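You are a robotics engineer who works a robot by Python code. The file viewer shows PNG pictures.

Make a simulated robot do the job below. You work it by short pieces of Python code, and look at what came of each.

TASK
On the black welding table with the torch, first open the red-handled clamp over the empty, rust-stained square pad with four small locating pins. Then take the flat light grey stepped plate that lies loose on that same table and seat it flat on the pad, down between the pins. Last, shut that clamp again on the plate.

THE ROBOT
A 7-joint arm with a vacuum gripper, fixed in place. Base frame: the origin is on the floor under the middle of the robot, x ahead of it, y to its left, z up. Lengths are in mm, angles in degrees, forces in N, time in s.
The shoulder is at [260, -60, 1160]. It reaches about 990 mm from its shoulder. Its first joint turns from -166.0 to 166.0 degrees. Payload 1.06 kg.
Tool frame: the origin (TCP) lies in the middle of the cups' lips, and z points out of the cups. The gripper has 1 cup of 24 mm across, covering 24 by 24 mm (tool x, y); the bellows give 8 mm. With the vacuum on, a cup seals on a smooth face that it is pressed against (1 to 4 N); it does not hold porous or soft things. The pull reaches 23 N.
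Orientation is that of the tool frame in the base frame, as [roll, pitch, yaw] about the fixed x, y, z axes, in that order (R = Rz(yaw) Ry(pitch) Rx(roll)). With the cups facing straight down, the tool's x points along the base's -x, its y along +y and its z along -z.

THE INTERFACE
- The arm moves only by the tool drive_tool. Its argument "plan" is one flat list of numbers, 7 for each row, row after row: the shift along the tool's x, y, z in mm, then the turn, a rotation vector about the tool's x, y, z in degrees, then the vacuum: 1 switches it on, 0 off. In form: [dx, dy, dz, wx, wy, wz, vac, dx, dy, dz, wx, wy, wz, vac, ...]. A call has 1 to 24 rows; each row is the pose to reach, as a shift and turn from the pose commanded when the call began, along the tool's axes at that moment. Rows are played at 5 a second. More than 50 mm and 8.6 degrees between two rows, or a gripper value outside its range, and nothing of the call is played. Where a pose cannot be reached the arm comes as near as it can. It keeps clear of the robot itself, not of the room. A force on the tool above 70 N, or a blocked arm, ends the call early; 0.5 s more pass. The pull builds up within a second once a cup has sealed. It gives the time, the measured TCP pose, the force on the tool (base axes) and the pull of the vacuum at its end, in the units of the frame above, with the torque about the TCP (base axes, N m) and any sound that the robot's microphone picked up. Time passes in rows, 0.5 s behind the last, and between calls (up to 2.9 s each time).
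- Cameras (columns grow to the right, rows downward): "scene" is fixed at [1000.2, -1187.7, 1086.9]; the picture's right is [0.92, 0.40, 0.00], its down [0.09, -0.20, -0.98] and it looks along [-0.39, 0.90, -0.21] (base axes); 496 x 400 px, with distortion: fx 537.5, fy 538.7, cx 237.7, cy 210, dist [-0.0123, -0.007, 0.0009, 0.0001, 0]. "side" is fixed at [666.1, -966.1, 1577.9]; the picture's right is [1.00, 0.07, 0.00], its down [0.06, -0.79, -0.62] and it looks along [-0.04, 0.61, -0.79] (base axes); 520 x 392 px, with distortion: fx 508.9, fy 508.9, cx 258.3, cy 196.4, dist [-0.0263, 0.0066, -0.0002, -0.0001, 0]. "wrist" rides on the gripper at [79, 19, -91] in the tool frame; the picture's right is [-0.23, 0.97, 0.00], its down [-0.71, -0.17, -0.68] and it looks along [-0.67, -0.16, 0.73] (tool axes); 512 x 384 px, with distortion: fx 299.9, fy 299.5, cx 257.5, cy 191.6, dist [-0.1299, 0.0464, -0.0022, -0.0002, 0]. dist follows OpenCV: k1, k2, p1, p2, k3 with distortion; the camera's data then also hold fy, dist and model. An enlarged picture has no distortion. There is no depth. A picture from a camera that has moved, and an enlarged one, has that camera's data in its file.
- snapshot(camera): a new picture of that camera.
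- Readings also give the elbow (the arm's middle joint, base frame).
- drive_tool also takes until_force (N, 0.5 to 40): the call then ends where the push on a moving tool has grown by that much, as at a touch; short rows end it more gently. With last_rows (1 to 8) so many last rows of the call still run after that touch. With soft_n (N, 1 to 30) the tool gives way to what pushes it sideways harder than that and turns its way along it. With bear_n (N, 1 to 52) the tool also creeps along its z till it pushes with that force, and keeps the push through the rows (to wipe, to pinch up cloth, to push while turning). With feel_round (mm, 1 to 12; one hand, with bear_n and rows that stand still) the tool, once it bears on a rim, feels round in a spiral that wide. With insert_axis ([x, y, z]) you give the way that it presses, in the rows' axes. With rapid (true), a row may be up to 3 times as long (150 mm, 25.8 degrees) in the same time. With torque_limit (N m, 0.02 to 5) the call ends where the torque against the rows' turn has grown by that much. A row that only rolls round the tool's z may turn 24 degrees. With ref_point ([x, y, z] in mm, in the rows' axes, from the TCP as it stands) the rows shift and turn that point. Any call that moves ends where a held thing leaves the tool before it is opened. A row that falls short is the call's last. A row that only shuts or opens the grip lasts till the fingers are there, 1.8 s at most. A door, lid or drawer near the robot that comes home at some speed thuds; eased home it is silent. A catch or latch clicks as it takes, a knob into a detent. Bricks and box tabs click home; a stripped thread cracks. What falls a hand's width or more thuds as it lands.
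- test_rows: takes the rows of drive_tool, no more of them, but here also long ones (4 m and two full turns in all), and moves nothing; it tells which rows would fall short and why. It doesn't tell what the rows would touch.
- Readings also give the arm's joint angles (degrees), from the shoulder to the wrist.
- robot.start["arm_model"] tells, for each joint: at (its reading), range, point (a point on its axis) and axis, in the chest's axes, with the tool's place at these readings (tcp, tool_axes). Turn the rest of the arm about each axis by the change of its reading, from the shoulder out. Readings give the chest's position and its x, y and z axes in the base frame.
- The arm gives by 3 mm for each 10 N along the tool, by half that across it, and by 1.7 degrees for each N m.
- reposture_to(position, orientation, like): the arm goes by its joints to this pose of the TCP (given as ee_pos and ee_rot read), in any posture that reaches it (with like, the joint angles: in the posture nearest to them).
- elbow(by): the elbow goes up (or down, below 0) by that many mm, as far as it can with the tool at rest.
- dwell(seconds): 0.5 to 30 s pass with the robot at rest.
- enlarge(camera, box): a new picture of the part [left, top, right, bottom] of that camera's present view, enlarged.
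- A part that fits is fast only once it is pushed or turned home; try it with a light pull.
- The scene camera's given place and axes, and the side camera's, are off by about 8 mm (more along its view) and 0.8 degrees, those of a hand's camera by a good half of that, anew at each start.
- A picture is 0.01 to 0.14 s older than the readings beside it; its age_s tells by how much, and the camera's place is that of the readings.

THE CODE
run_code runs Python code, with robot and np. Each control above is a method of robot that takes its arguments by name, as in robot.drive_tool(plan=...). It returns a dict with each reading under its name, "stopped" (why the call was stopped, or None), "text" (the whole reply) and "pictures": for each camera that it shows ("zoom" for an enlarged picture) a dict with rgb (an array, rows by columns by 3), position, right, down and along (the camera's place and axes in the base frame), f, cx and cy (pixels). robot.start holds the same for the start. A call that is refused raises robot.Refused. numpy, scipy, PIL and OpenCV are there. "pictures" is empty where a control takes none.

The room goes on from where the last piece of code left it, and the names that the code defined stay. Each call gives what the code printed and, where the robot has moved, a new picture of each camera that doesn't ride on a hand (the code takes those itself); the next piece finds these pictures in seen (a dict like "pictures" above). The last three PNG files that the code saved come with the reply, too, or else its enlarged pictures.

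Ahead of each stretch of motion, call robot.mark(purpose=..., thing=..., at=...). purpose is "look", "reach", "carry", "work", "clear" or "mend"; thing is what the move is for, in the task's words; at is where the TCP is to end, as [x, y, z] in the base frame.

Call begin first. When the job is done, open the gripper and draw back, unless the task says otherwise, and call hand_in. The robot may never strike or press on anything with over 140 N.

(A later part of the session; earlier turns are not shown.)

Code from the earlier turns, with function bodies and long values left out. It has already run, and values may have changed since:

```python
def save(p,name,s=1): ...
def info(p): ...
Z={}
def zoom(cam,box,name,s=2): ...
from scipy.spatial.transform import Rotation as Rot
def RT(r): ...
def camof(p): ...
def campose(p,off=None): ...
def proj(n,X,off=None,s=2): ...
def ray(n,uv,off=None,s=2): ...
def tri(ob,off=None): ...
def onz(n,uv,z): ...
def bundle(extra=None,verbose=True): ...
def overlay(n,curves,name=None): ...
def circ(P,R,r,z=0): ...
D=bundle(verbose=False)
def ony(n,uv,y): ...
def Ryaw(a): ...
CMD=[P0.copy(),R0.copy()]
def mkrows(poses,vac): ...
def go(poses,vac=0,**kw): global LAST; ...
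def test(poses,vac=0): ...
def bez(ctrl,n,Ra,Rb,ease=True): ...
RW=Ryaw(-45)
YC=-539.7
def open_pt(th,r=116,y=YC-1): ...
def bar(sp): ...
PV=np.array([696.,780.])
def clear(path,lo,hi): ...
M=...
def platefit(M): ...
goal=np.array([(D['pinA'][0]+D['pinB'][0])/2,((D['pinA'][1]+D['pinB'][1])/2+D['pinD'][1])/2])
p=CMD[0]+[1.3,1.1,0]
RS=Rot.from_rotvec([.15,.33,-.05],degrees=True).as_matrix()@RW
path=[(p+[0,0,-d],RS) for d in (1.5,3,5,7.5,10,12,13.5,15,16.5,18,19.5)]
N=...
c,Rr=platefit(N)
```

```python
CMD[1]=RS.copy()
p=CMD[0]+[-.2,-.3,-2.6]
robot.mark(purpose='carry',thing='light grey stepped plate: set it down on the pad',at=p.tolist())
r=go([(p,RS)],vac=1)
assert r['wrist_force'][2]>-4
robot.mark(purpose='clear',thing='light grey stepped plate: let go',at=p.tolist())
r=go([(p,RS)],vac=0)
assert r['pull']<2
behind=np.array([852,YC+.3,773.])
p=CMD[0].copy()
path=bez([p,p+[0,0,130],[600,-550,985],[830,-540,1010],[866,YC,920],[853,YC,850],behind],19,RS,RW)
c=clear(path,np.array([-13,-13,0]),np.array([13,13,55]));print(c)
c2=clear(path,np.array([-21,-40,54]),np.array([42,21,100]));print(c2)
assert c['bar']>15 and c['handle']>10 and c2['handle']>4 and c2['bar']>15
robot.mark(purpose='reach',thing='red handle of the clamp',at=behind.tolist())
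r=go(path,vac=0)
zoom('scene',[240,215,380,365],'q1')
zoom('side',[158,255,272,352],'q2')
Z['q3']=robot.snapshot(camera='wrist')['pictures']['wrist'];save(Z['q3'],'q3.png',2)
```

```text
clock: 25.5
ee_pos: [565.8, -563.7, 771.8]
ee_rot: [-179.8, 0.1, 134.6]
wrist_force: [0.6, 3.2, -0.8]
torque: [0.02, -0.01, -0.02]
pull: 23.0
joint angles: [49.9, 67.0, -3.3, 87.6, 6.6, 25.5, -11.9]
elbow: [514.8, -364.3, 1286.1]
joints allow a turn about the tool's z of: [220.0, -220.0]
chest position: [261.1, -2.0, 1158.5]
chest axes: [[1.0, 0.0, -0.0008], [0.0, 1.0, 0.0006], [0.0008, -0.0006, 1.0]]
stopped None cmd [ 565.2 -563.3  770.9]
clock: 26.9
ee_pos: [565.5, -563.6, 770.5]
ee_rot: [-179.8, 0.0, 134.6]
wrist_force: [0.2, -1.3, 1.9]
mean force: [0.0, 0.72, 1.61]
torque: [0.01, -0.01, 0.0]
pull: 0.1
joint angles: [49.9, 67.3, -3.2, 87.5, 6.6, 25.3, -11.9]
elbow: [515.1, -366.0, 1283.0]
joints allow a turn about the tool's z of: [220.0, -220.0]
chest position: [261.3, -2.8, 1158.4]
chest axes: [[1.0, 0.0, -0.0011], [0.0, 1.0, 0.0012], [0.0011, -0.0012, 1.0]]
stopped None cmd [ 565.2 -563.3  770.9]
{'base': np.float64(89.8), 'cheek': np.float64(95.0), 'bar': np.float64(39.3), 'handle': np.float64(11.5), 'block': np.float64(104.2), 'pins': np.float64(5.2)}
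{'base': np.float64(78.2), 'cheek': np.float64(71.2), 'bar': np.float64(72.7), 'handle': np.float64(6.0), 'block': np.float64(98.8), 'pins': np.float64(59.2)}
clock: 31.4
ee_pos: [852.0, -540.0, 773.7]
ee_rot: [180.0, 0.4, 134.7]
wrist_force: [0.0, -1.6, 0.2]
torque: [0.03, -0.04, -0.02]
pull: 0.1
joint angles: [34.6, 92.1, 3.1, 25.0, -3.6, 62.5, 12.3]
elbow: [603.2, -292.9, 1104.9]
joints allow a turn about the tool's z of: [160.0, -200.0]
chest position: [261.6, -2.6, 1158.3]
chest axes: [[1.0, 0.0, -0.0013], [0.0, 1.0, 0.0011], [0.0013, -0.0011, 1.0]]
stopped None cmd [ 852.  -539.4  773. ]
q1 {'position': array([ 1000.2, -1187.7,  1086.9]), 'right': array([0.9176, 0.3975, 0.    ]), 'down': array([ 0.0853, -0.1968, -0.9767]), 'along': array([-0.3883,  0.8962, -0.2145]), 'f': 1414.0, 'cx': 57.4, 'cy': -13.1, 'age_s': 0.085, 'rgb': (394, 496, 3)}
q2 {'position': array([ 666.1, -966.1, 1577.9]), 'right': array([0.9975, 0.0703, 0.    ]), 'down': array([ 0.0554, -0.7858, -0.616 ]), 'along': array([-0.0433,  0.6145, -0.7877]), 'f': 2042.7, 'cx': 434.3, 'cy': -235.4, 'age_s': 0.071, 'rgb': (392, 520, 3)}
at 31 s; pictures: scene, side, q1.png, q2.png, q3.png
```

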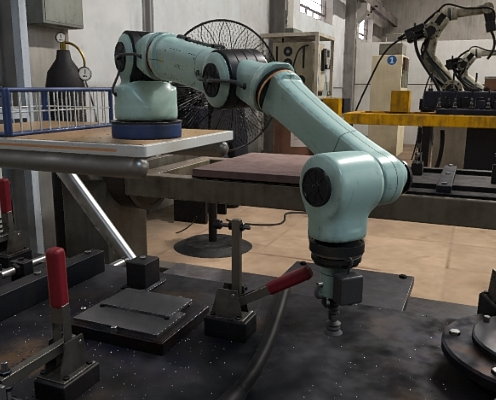

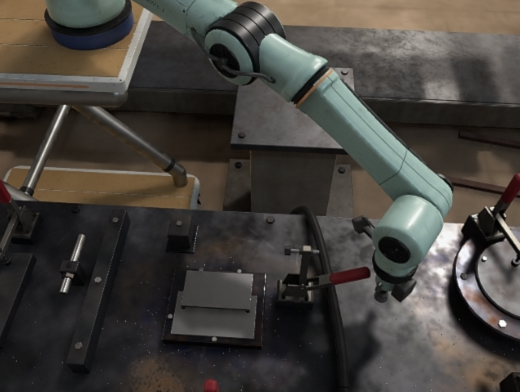

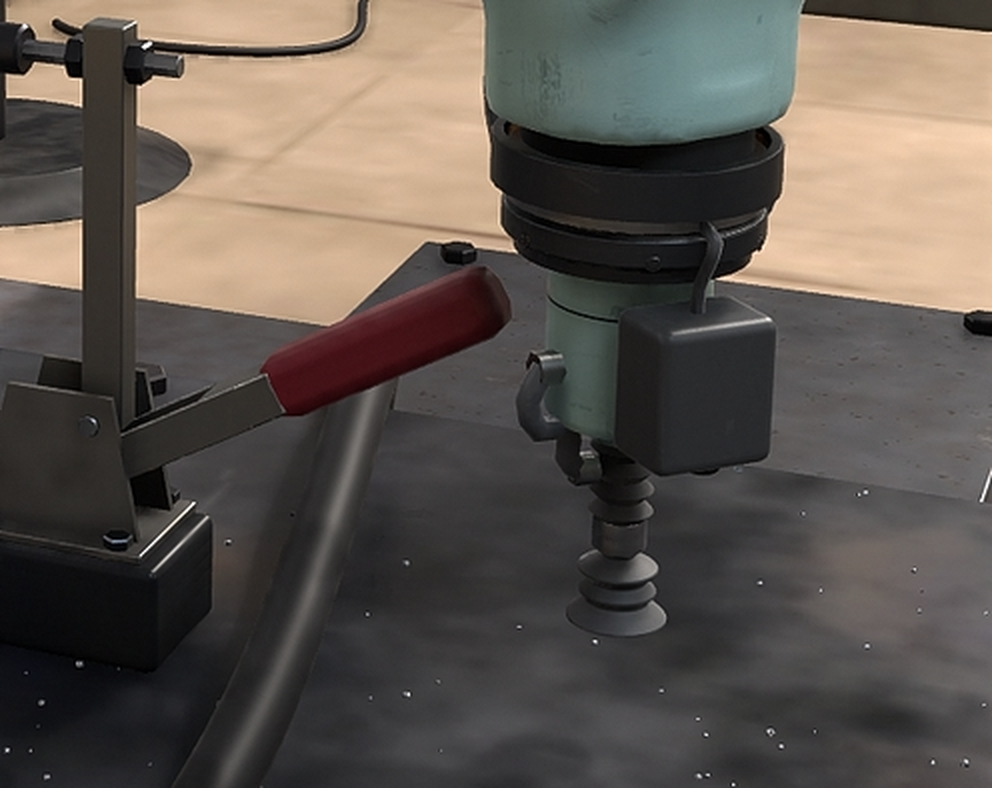

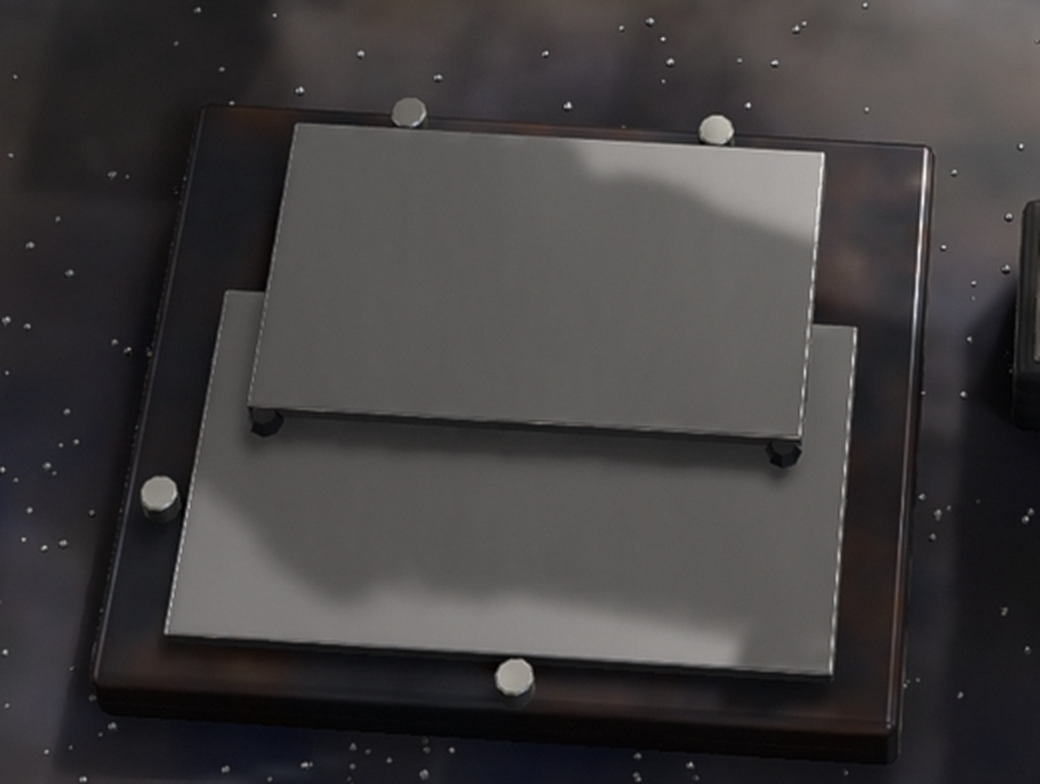

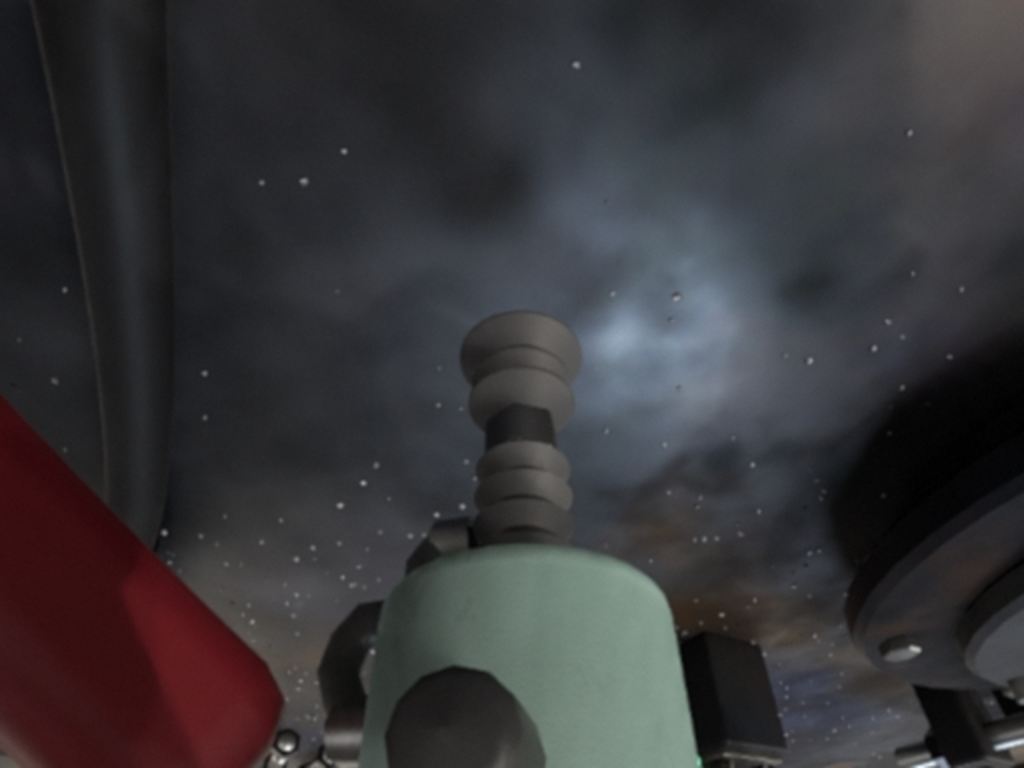

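```python
def shut_pt(th):
    t=np.radians(th);c=PV+136*np.array([np.sin(t),np.cos(t)])+4*np.array([np.cos(t),-np.sin(t)])
    return np.array([c[0]+25+1,YC+.5,c[1]-np.interp(th,[0,30,60],[65,66,72])])
ths=list(np.linspace(59.5,10,15))+[7.5,5.5,4,2.8,1.8,.9,0,-.5]
path=[(np.array([846,YC+.5,773.]),RW)]+[(shut_pt(t),RW) for t in ths]
print(len(path),path[1][0],path[-1][0])
robot.mark(purpose='work',thing='red handle of the clamp: push it shut',at=path[-1][0].tolist())
r=go(path,vac=0,until_force=15)
zoom('scene',[150,170,310,345],'r1')
zoom('side',[200,225,340,330],'r2')
Z['r3']=robot.snapshot(camera='wrist')['pictures']['wrist'];save(Z['r3'],'r3.png',2)
```

```text
24 [ 841.21171927 -539.2         773.67870072] [ 724.81303886 -539.2         851.02972768]
clock: 38.8
ee_pos: [735.0, -539.2, 850.1]
ee_rot: [-179.3, -0.8, 135.2]
wrist_force: [7.5, -1.7, -2.4]
torque: [0.2, 0.45, 0.07]
pull: 0.0
joint angles: [37.1, 66.4, -3.9, 70.4, 4.3, 44.1, 3.1]
elbow: [572.7, -300.6, 1291.3]
joints allow a turn about the tool's z of: [190.0, -220.0]
chest position: [262.3, -1.3, 1159.8]
chest axes: [[1.0, -0.0001, -0.0015], [0.0001, 1.0, 0.0013], [0.0015, -0.0013, 1.0]]
stopped in row 23: the force on the tool changed by as much as was asked; the commanded pose now lies on the row's line, as far along as the tool got
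stopped stopped in row 23: the force on the tool changed by as much as was asked; the commanded pose now lies on the row's line, as far along as the tool got cmd [ 735.  -539.2  850.1]
r1 {'position': array([ 1000.2, -1187.7,  1086.9]), 'right': array([0.9176, 0.3975, 0.    ]), 'down': array([ 0.0853, -0.1968, -0.9767]), 'along': array([-0.3883,  0.8962, -0.2145]), 'f': 1213.0, 'cx': 265.2, 'cy': 90.0, 'age_s': 0.058, 'rgb': (394, 496, 3)}
r2 {'position': array([ 666.1, -966.1, 1577.9]), 'right': array([0.9975, 0.0703, 0.    ]), 'down': array([ 0.0554, -0.7858, -0.616 ]), 'along': array([-0.0433,  0.6145, -0.7877]), 'f': 1885.4, 'cx': 216.5, 'cy': -105.5, 'age_s': 0.044, 'rgb': (392, 520, 3)}
at 39 s; pictures: scene, side, r1.png, r2.png, r3.png
```

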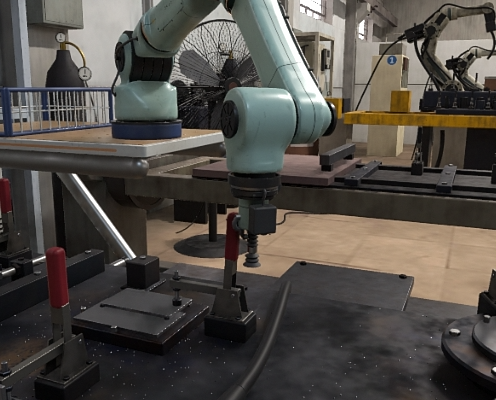

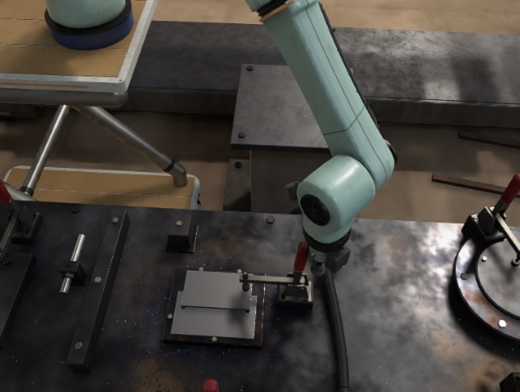

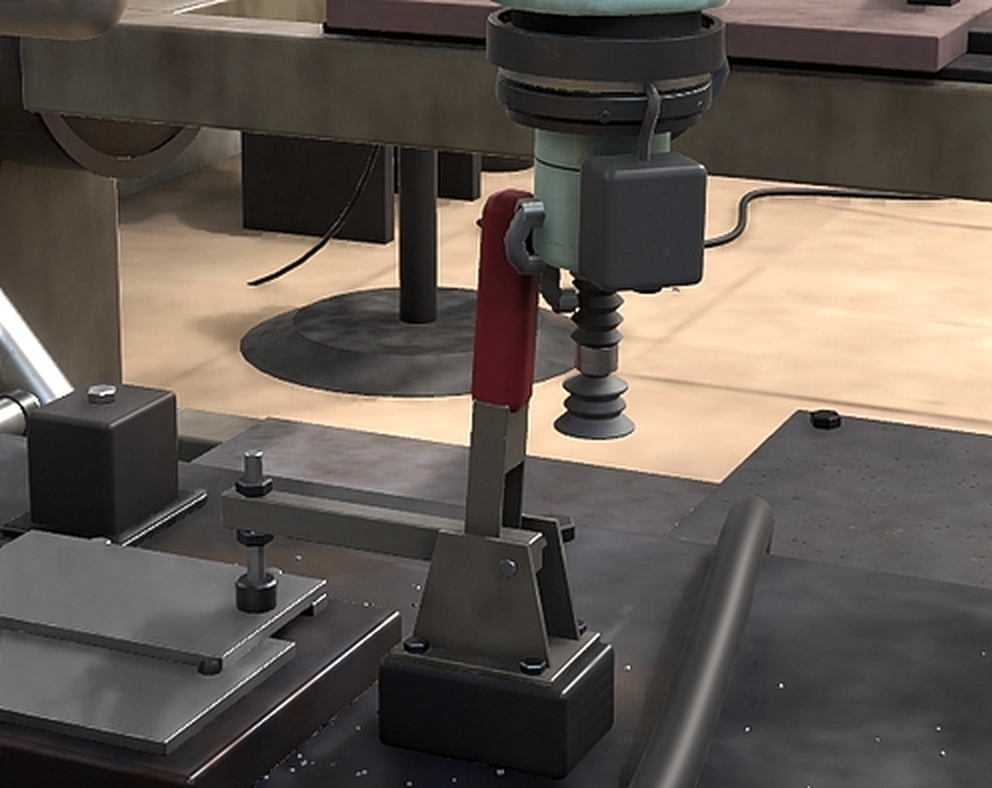

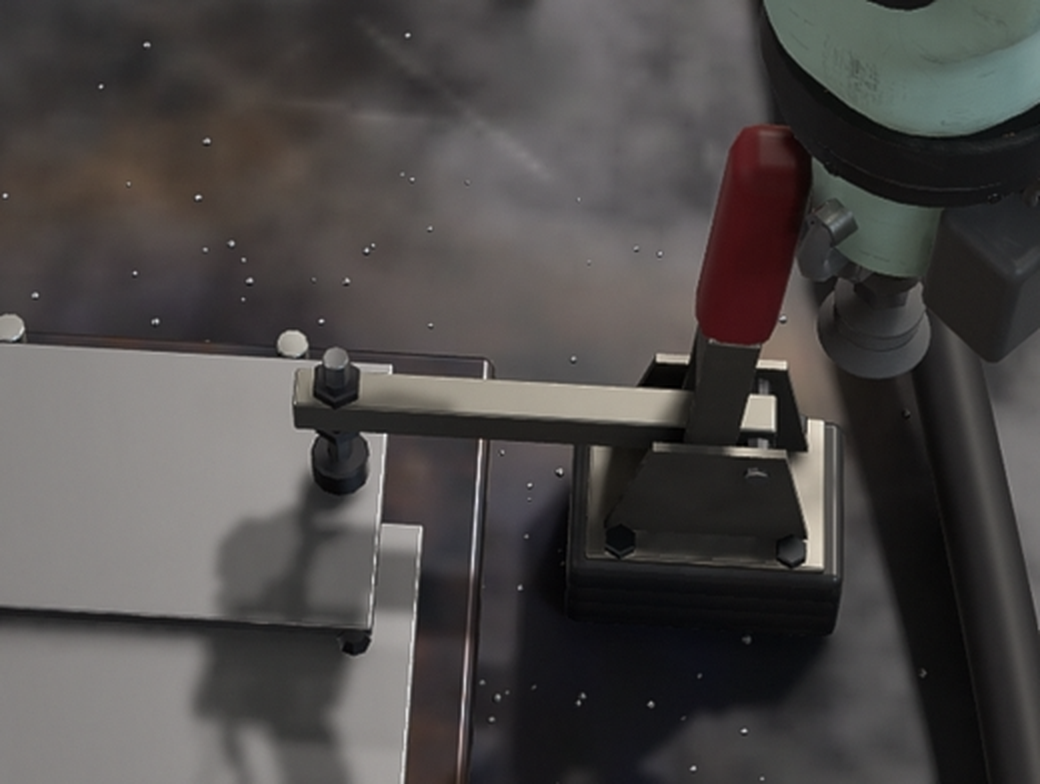

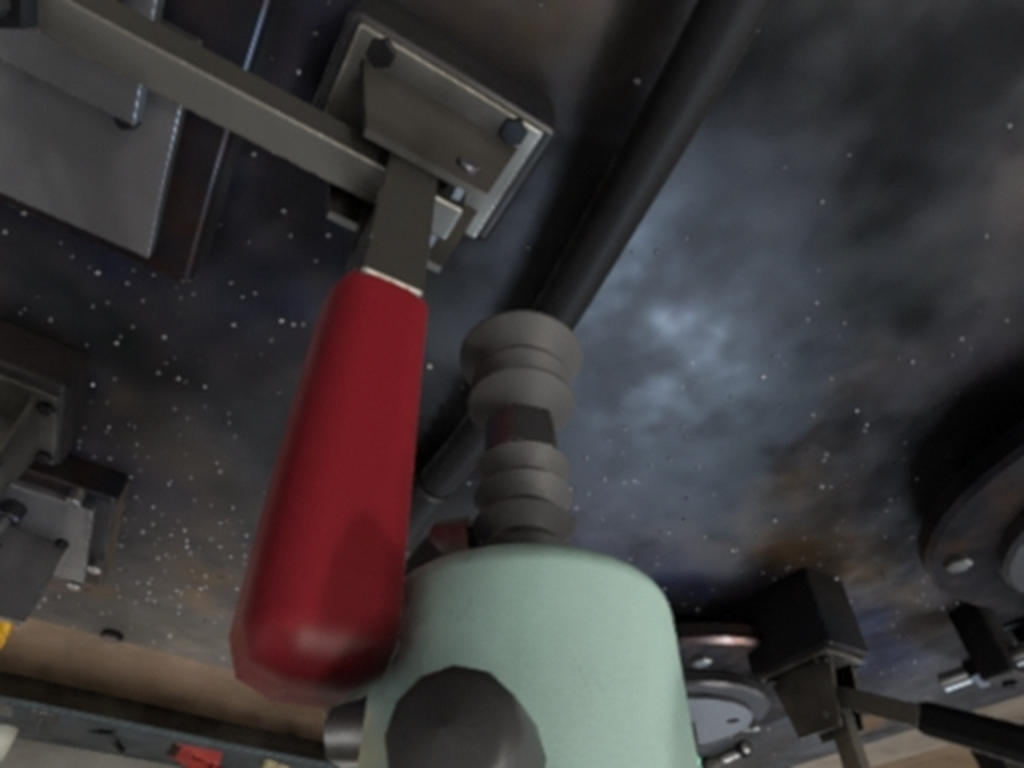

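```python
print('top now',ony('r2',(772,148),YC),'at start',ony('c2',(712,92),YC))
CMD[1]=RW.copy();CMD[0]=CMD[0]+[-1.1,0,.7]
p=CMD[0].copy()
path=[(p+[-d,0,.03*d],RW) for d in (2,4,6,7.5,9,10.5,12,13,14)]
robot.mark(purpose='work',thing='red handle of the clamp: press it home',at=[724,YC,851])
r=go(path,vac=0,until_force=28)
zoom('scene',[155,200,275,350],'s1')
zoom('side',[230,235,325,315],'s2')
```

```text
top now [ 706.21201332 -539.7         922.21055643] at start [ 695.86308512 -539.7         922.17865487]
clock: 40.8
ee_pos: [723.5, -539.2, 850.7]
ee_rot: [-179.4, -0.6, 135.1]
wrist_force: [16.1, -3.1, -1.2]
torque: [0.16, 0.91, 0.05]
pull: 0.1
joint angles: [37.7, 65.3, -4.0, 72.8, 4.6, 42.7, 2.1]
elbow: [569.6, -302.4, 1297.2]
joints allow a turn about the tool's z of: [200.0, -220.0]
chest position: [262.7, -1.2, 1159.7]
chest axes: [[1.0, 0.0001, -0.0017], [-0.0001, 1.0, 0.0013], [0.0017, -0.0013, 1.0]]
stopped None cmd [ 719.9 -539.2  851.2]
s1 {'position': array([ 1000.2, -1187.7,  1086.9]), 'right': array([0.9176, 0.3975, 0.    ]), 'down': array([ 0.0853, -0.1968, -0.9767]), 'along': array([-0.3883,  0.8962, -0.2145]), 'f': 1415.6, 'cx': 307.8, 'cy': 26.2, 'age_s': 0.051, 'rgb': (394, 496, 3)}
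s2 {'position': array([ 666.1, -966.1, 1577.9]), 'right': array([0.9975, 0.0703, 0.    ]), 'down': array([ 0.0554, -0.7858, -0.616 ]), 'along': array([-0.0433,  0.6145, -0.7877]), 'f': 2482.9, 'cx': 166.1, 'cy': -188.5, 'age_s': 0.103, 'rgb': (392, 520, 3)}
at 41 s; pictures: scene, side, s1.png, s2.png
```

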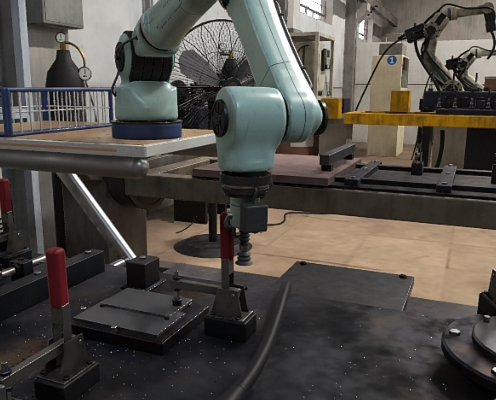

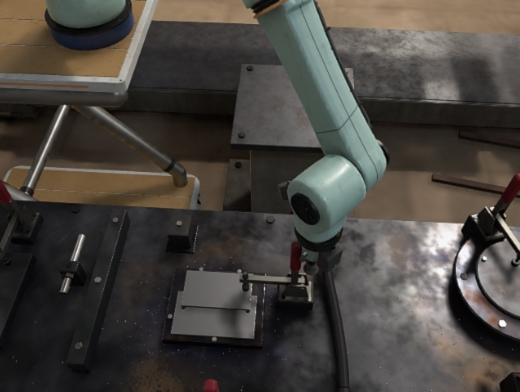

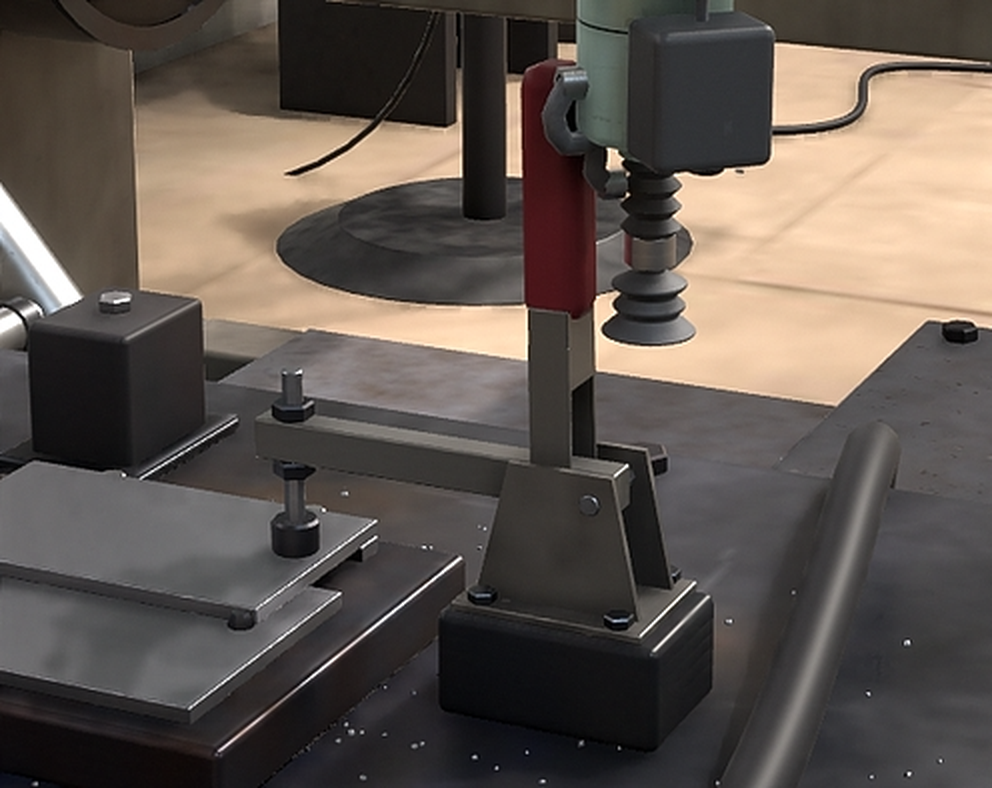

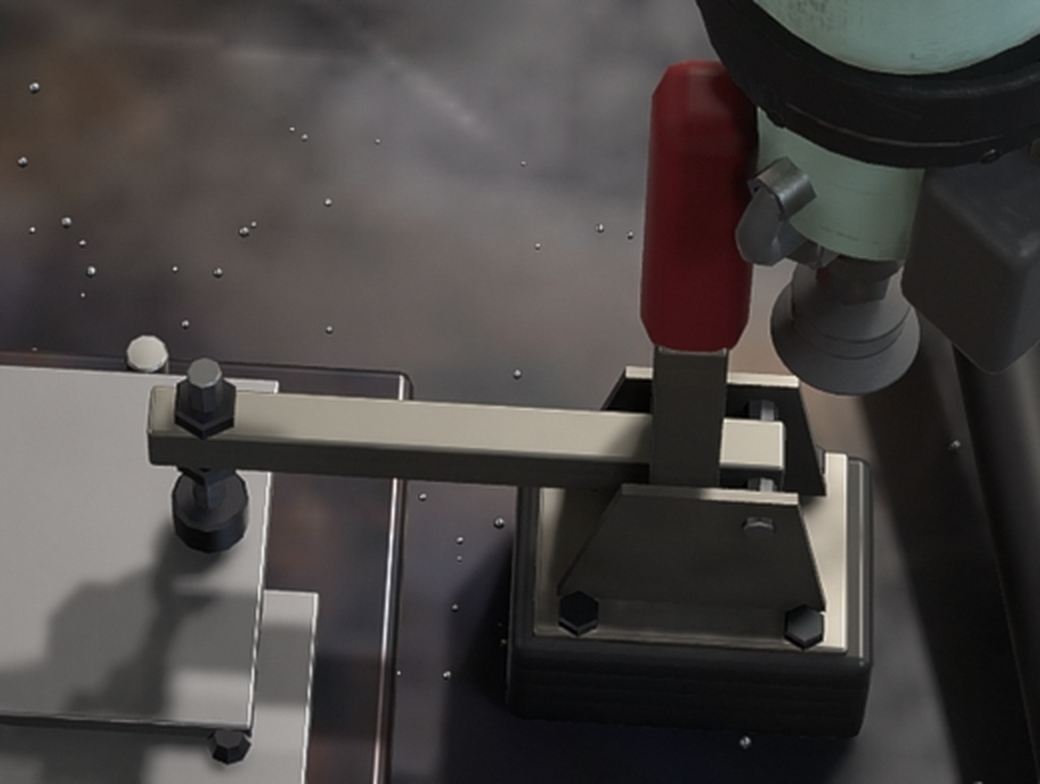

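```python
p=CMD[0].copy();end=np.array([775,-500,1010.])
path=bez([p,p+[50,0,0],[775,-530,920],end],10,RW,RW)
robot.mark(purpose='clear',thing='red handle of the clamp',at=end.tolist())
r=go(path,vac=0)
zoom('side',[230,235,325,315],'t2')
zoom('scene',[65,265,215,365],'t1')
zoom('side',[158,255,272,352],'t3')
def red(p):
    a=p['rgb'].astype(int);m=(a[...,0]>60)&(a[...,0]>1.7*a[...,1])&(a[...,0]>1.5*a[...,2]);m[:,:300]=0;m[190:]=0
    y,x=np.nonzero(m);return x.min(),x.max(),y.min(),y.max()
print('handle box start',red(Z['c2']),'now',red(Z['t2']))
```

```text
clock: 43.1
ee_pos: [773.8, -498.6, 1009.6]
ee_rot: [179.8, 0.2, 135.0]
wrist_force: [-0.2, 0.7, -0.2]
torque: [0.0, 0.0, -0.04]
pull: 0.1
joint angles: [32.1, 51.8, -4.6, 72.7, 4.5, 55.2, 7.6]
elbow: [555.3, -251.6, 1383.0]
joints allow a turn about the tool's z of: [190.0, -220.0]
chest position: [262.0, -0.8, 1159.9]
chest axes: [[1.0, 0.0, -0.0012], [0.0, 1.0, 0.0009], [0.0012, -0.0009, 1.0]]
stopped None cmd [ 775. -500. 1010.]
t2 {'position': array([ 666.1, -966.1, 1577.9]), 'right': array([0.9975, 0.0703, 0.    ]), 'down': array([ 0.0554, -0.7858, -0.616 ]), 'along': array([-0.0433,  0.6145, -0.7877]), 'f': 2482.9, 'cx': 166.1, 'cy': -188.5, 'age_s': 0.09, 'rgb': (392, 520, 3)}
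t1 {'position': array([ 1000.2, -1187.7,  1086.9]), 'right': array([0.9176, 0.3975, 0.    ]), 'down': array([ 0.0853, -0.1968, -0.9767]), 'along': array([-0.3883,  0.8962, -0.2145]), 'f': 1772.9, 'cx': 570.8, 'cy': -148.9, 'age_s': 0.038, 'rgb': (394, 496, 3)}
t3 {'position': array([ 666.1, -966.1, 1577.9]), 'right': array([0.9975, 0.0703, 0.    ]), 'down': array([ 0.0554, -0.7858, -0.616 ]), 'along': array([-0.0433,  0.6145, -0.7877]), 'f': 2042.7, 'cx': 434.3, 'cy': -235.4, 'age_s': 0.09, 'rgb': (392, 520, 3)}
handle box start (np.int64(321), np.int64(382), np.int64(30), np.int64(175)) now (np.int64(321), np.int64(382), np.int64(30), np.int64(175))
at 43 s; pictures: scene, side, t2.png, t1.png, t3.png
```

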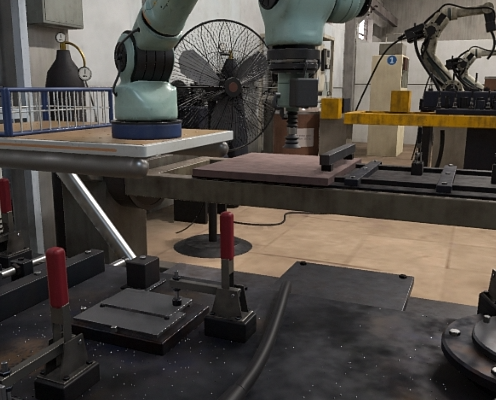

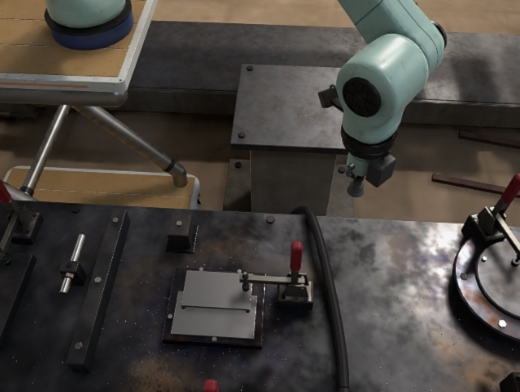

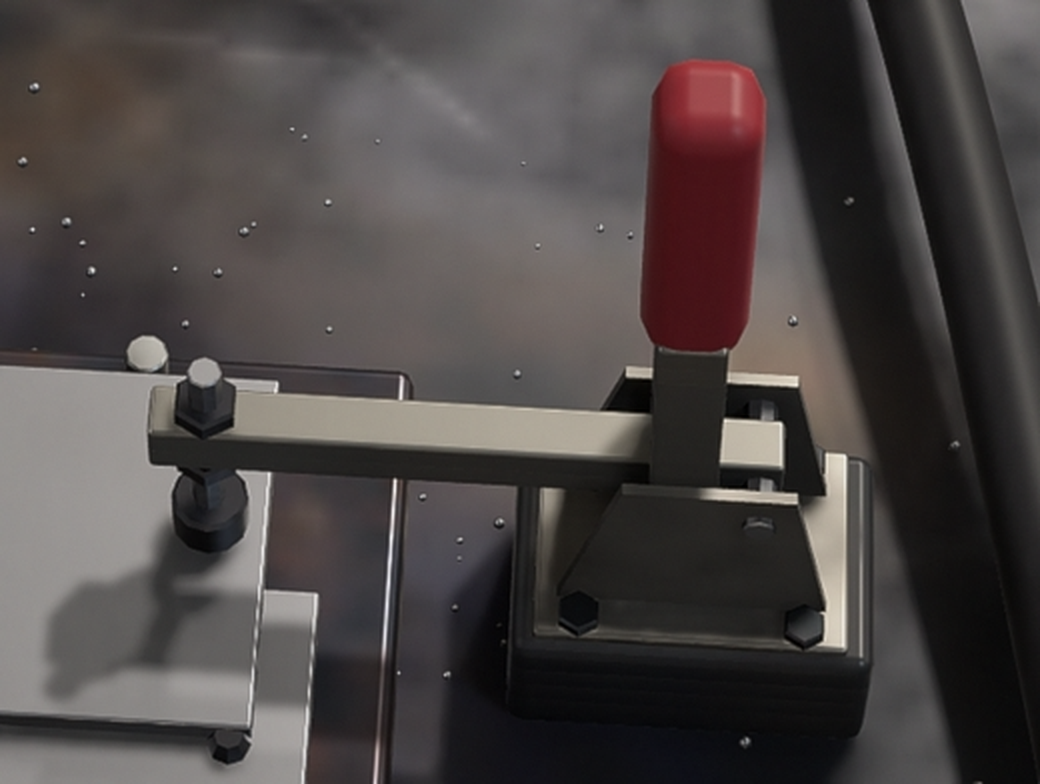

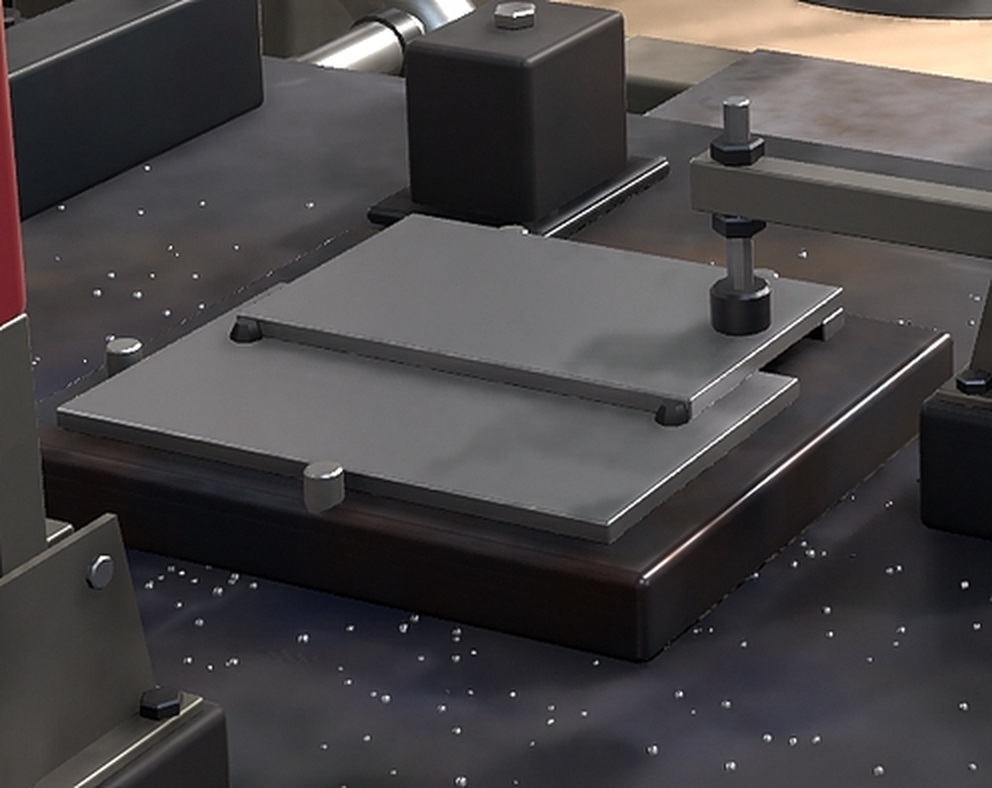

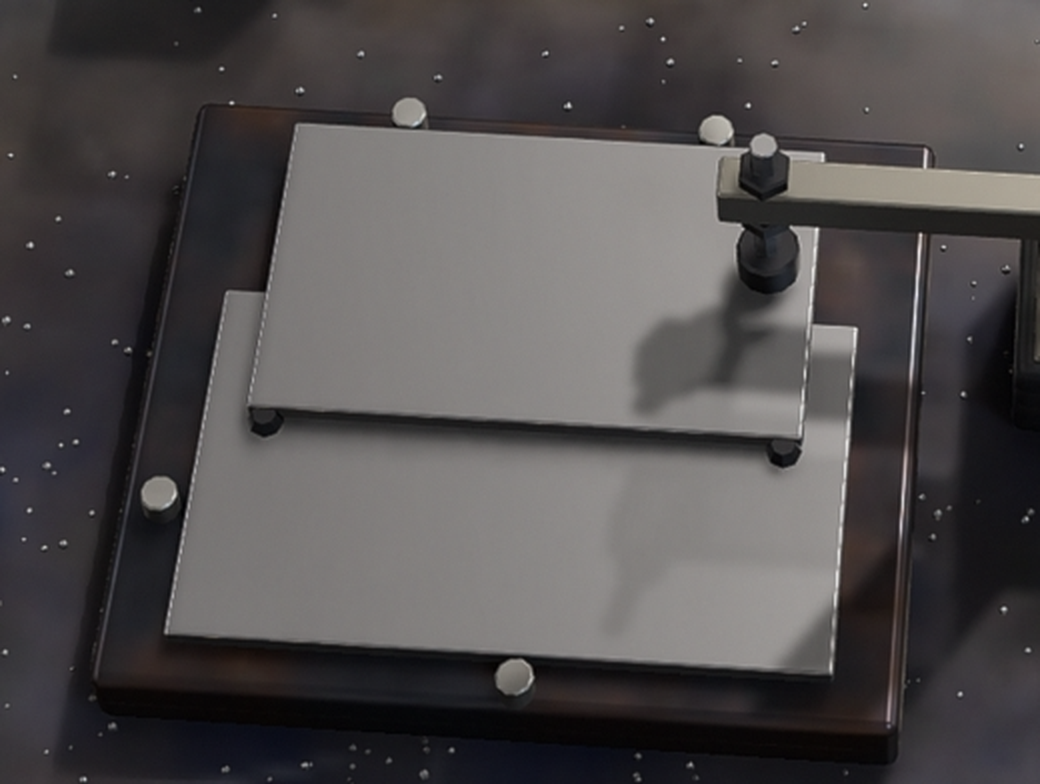

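Request:
hand_in()

```text
Handed in.
```

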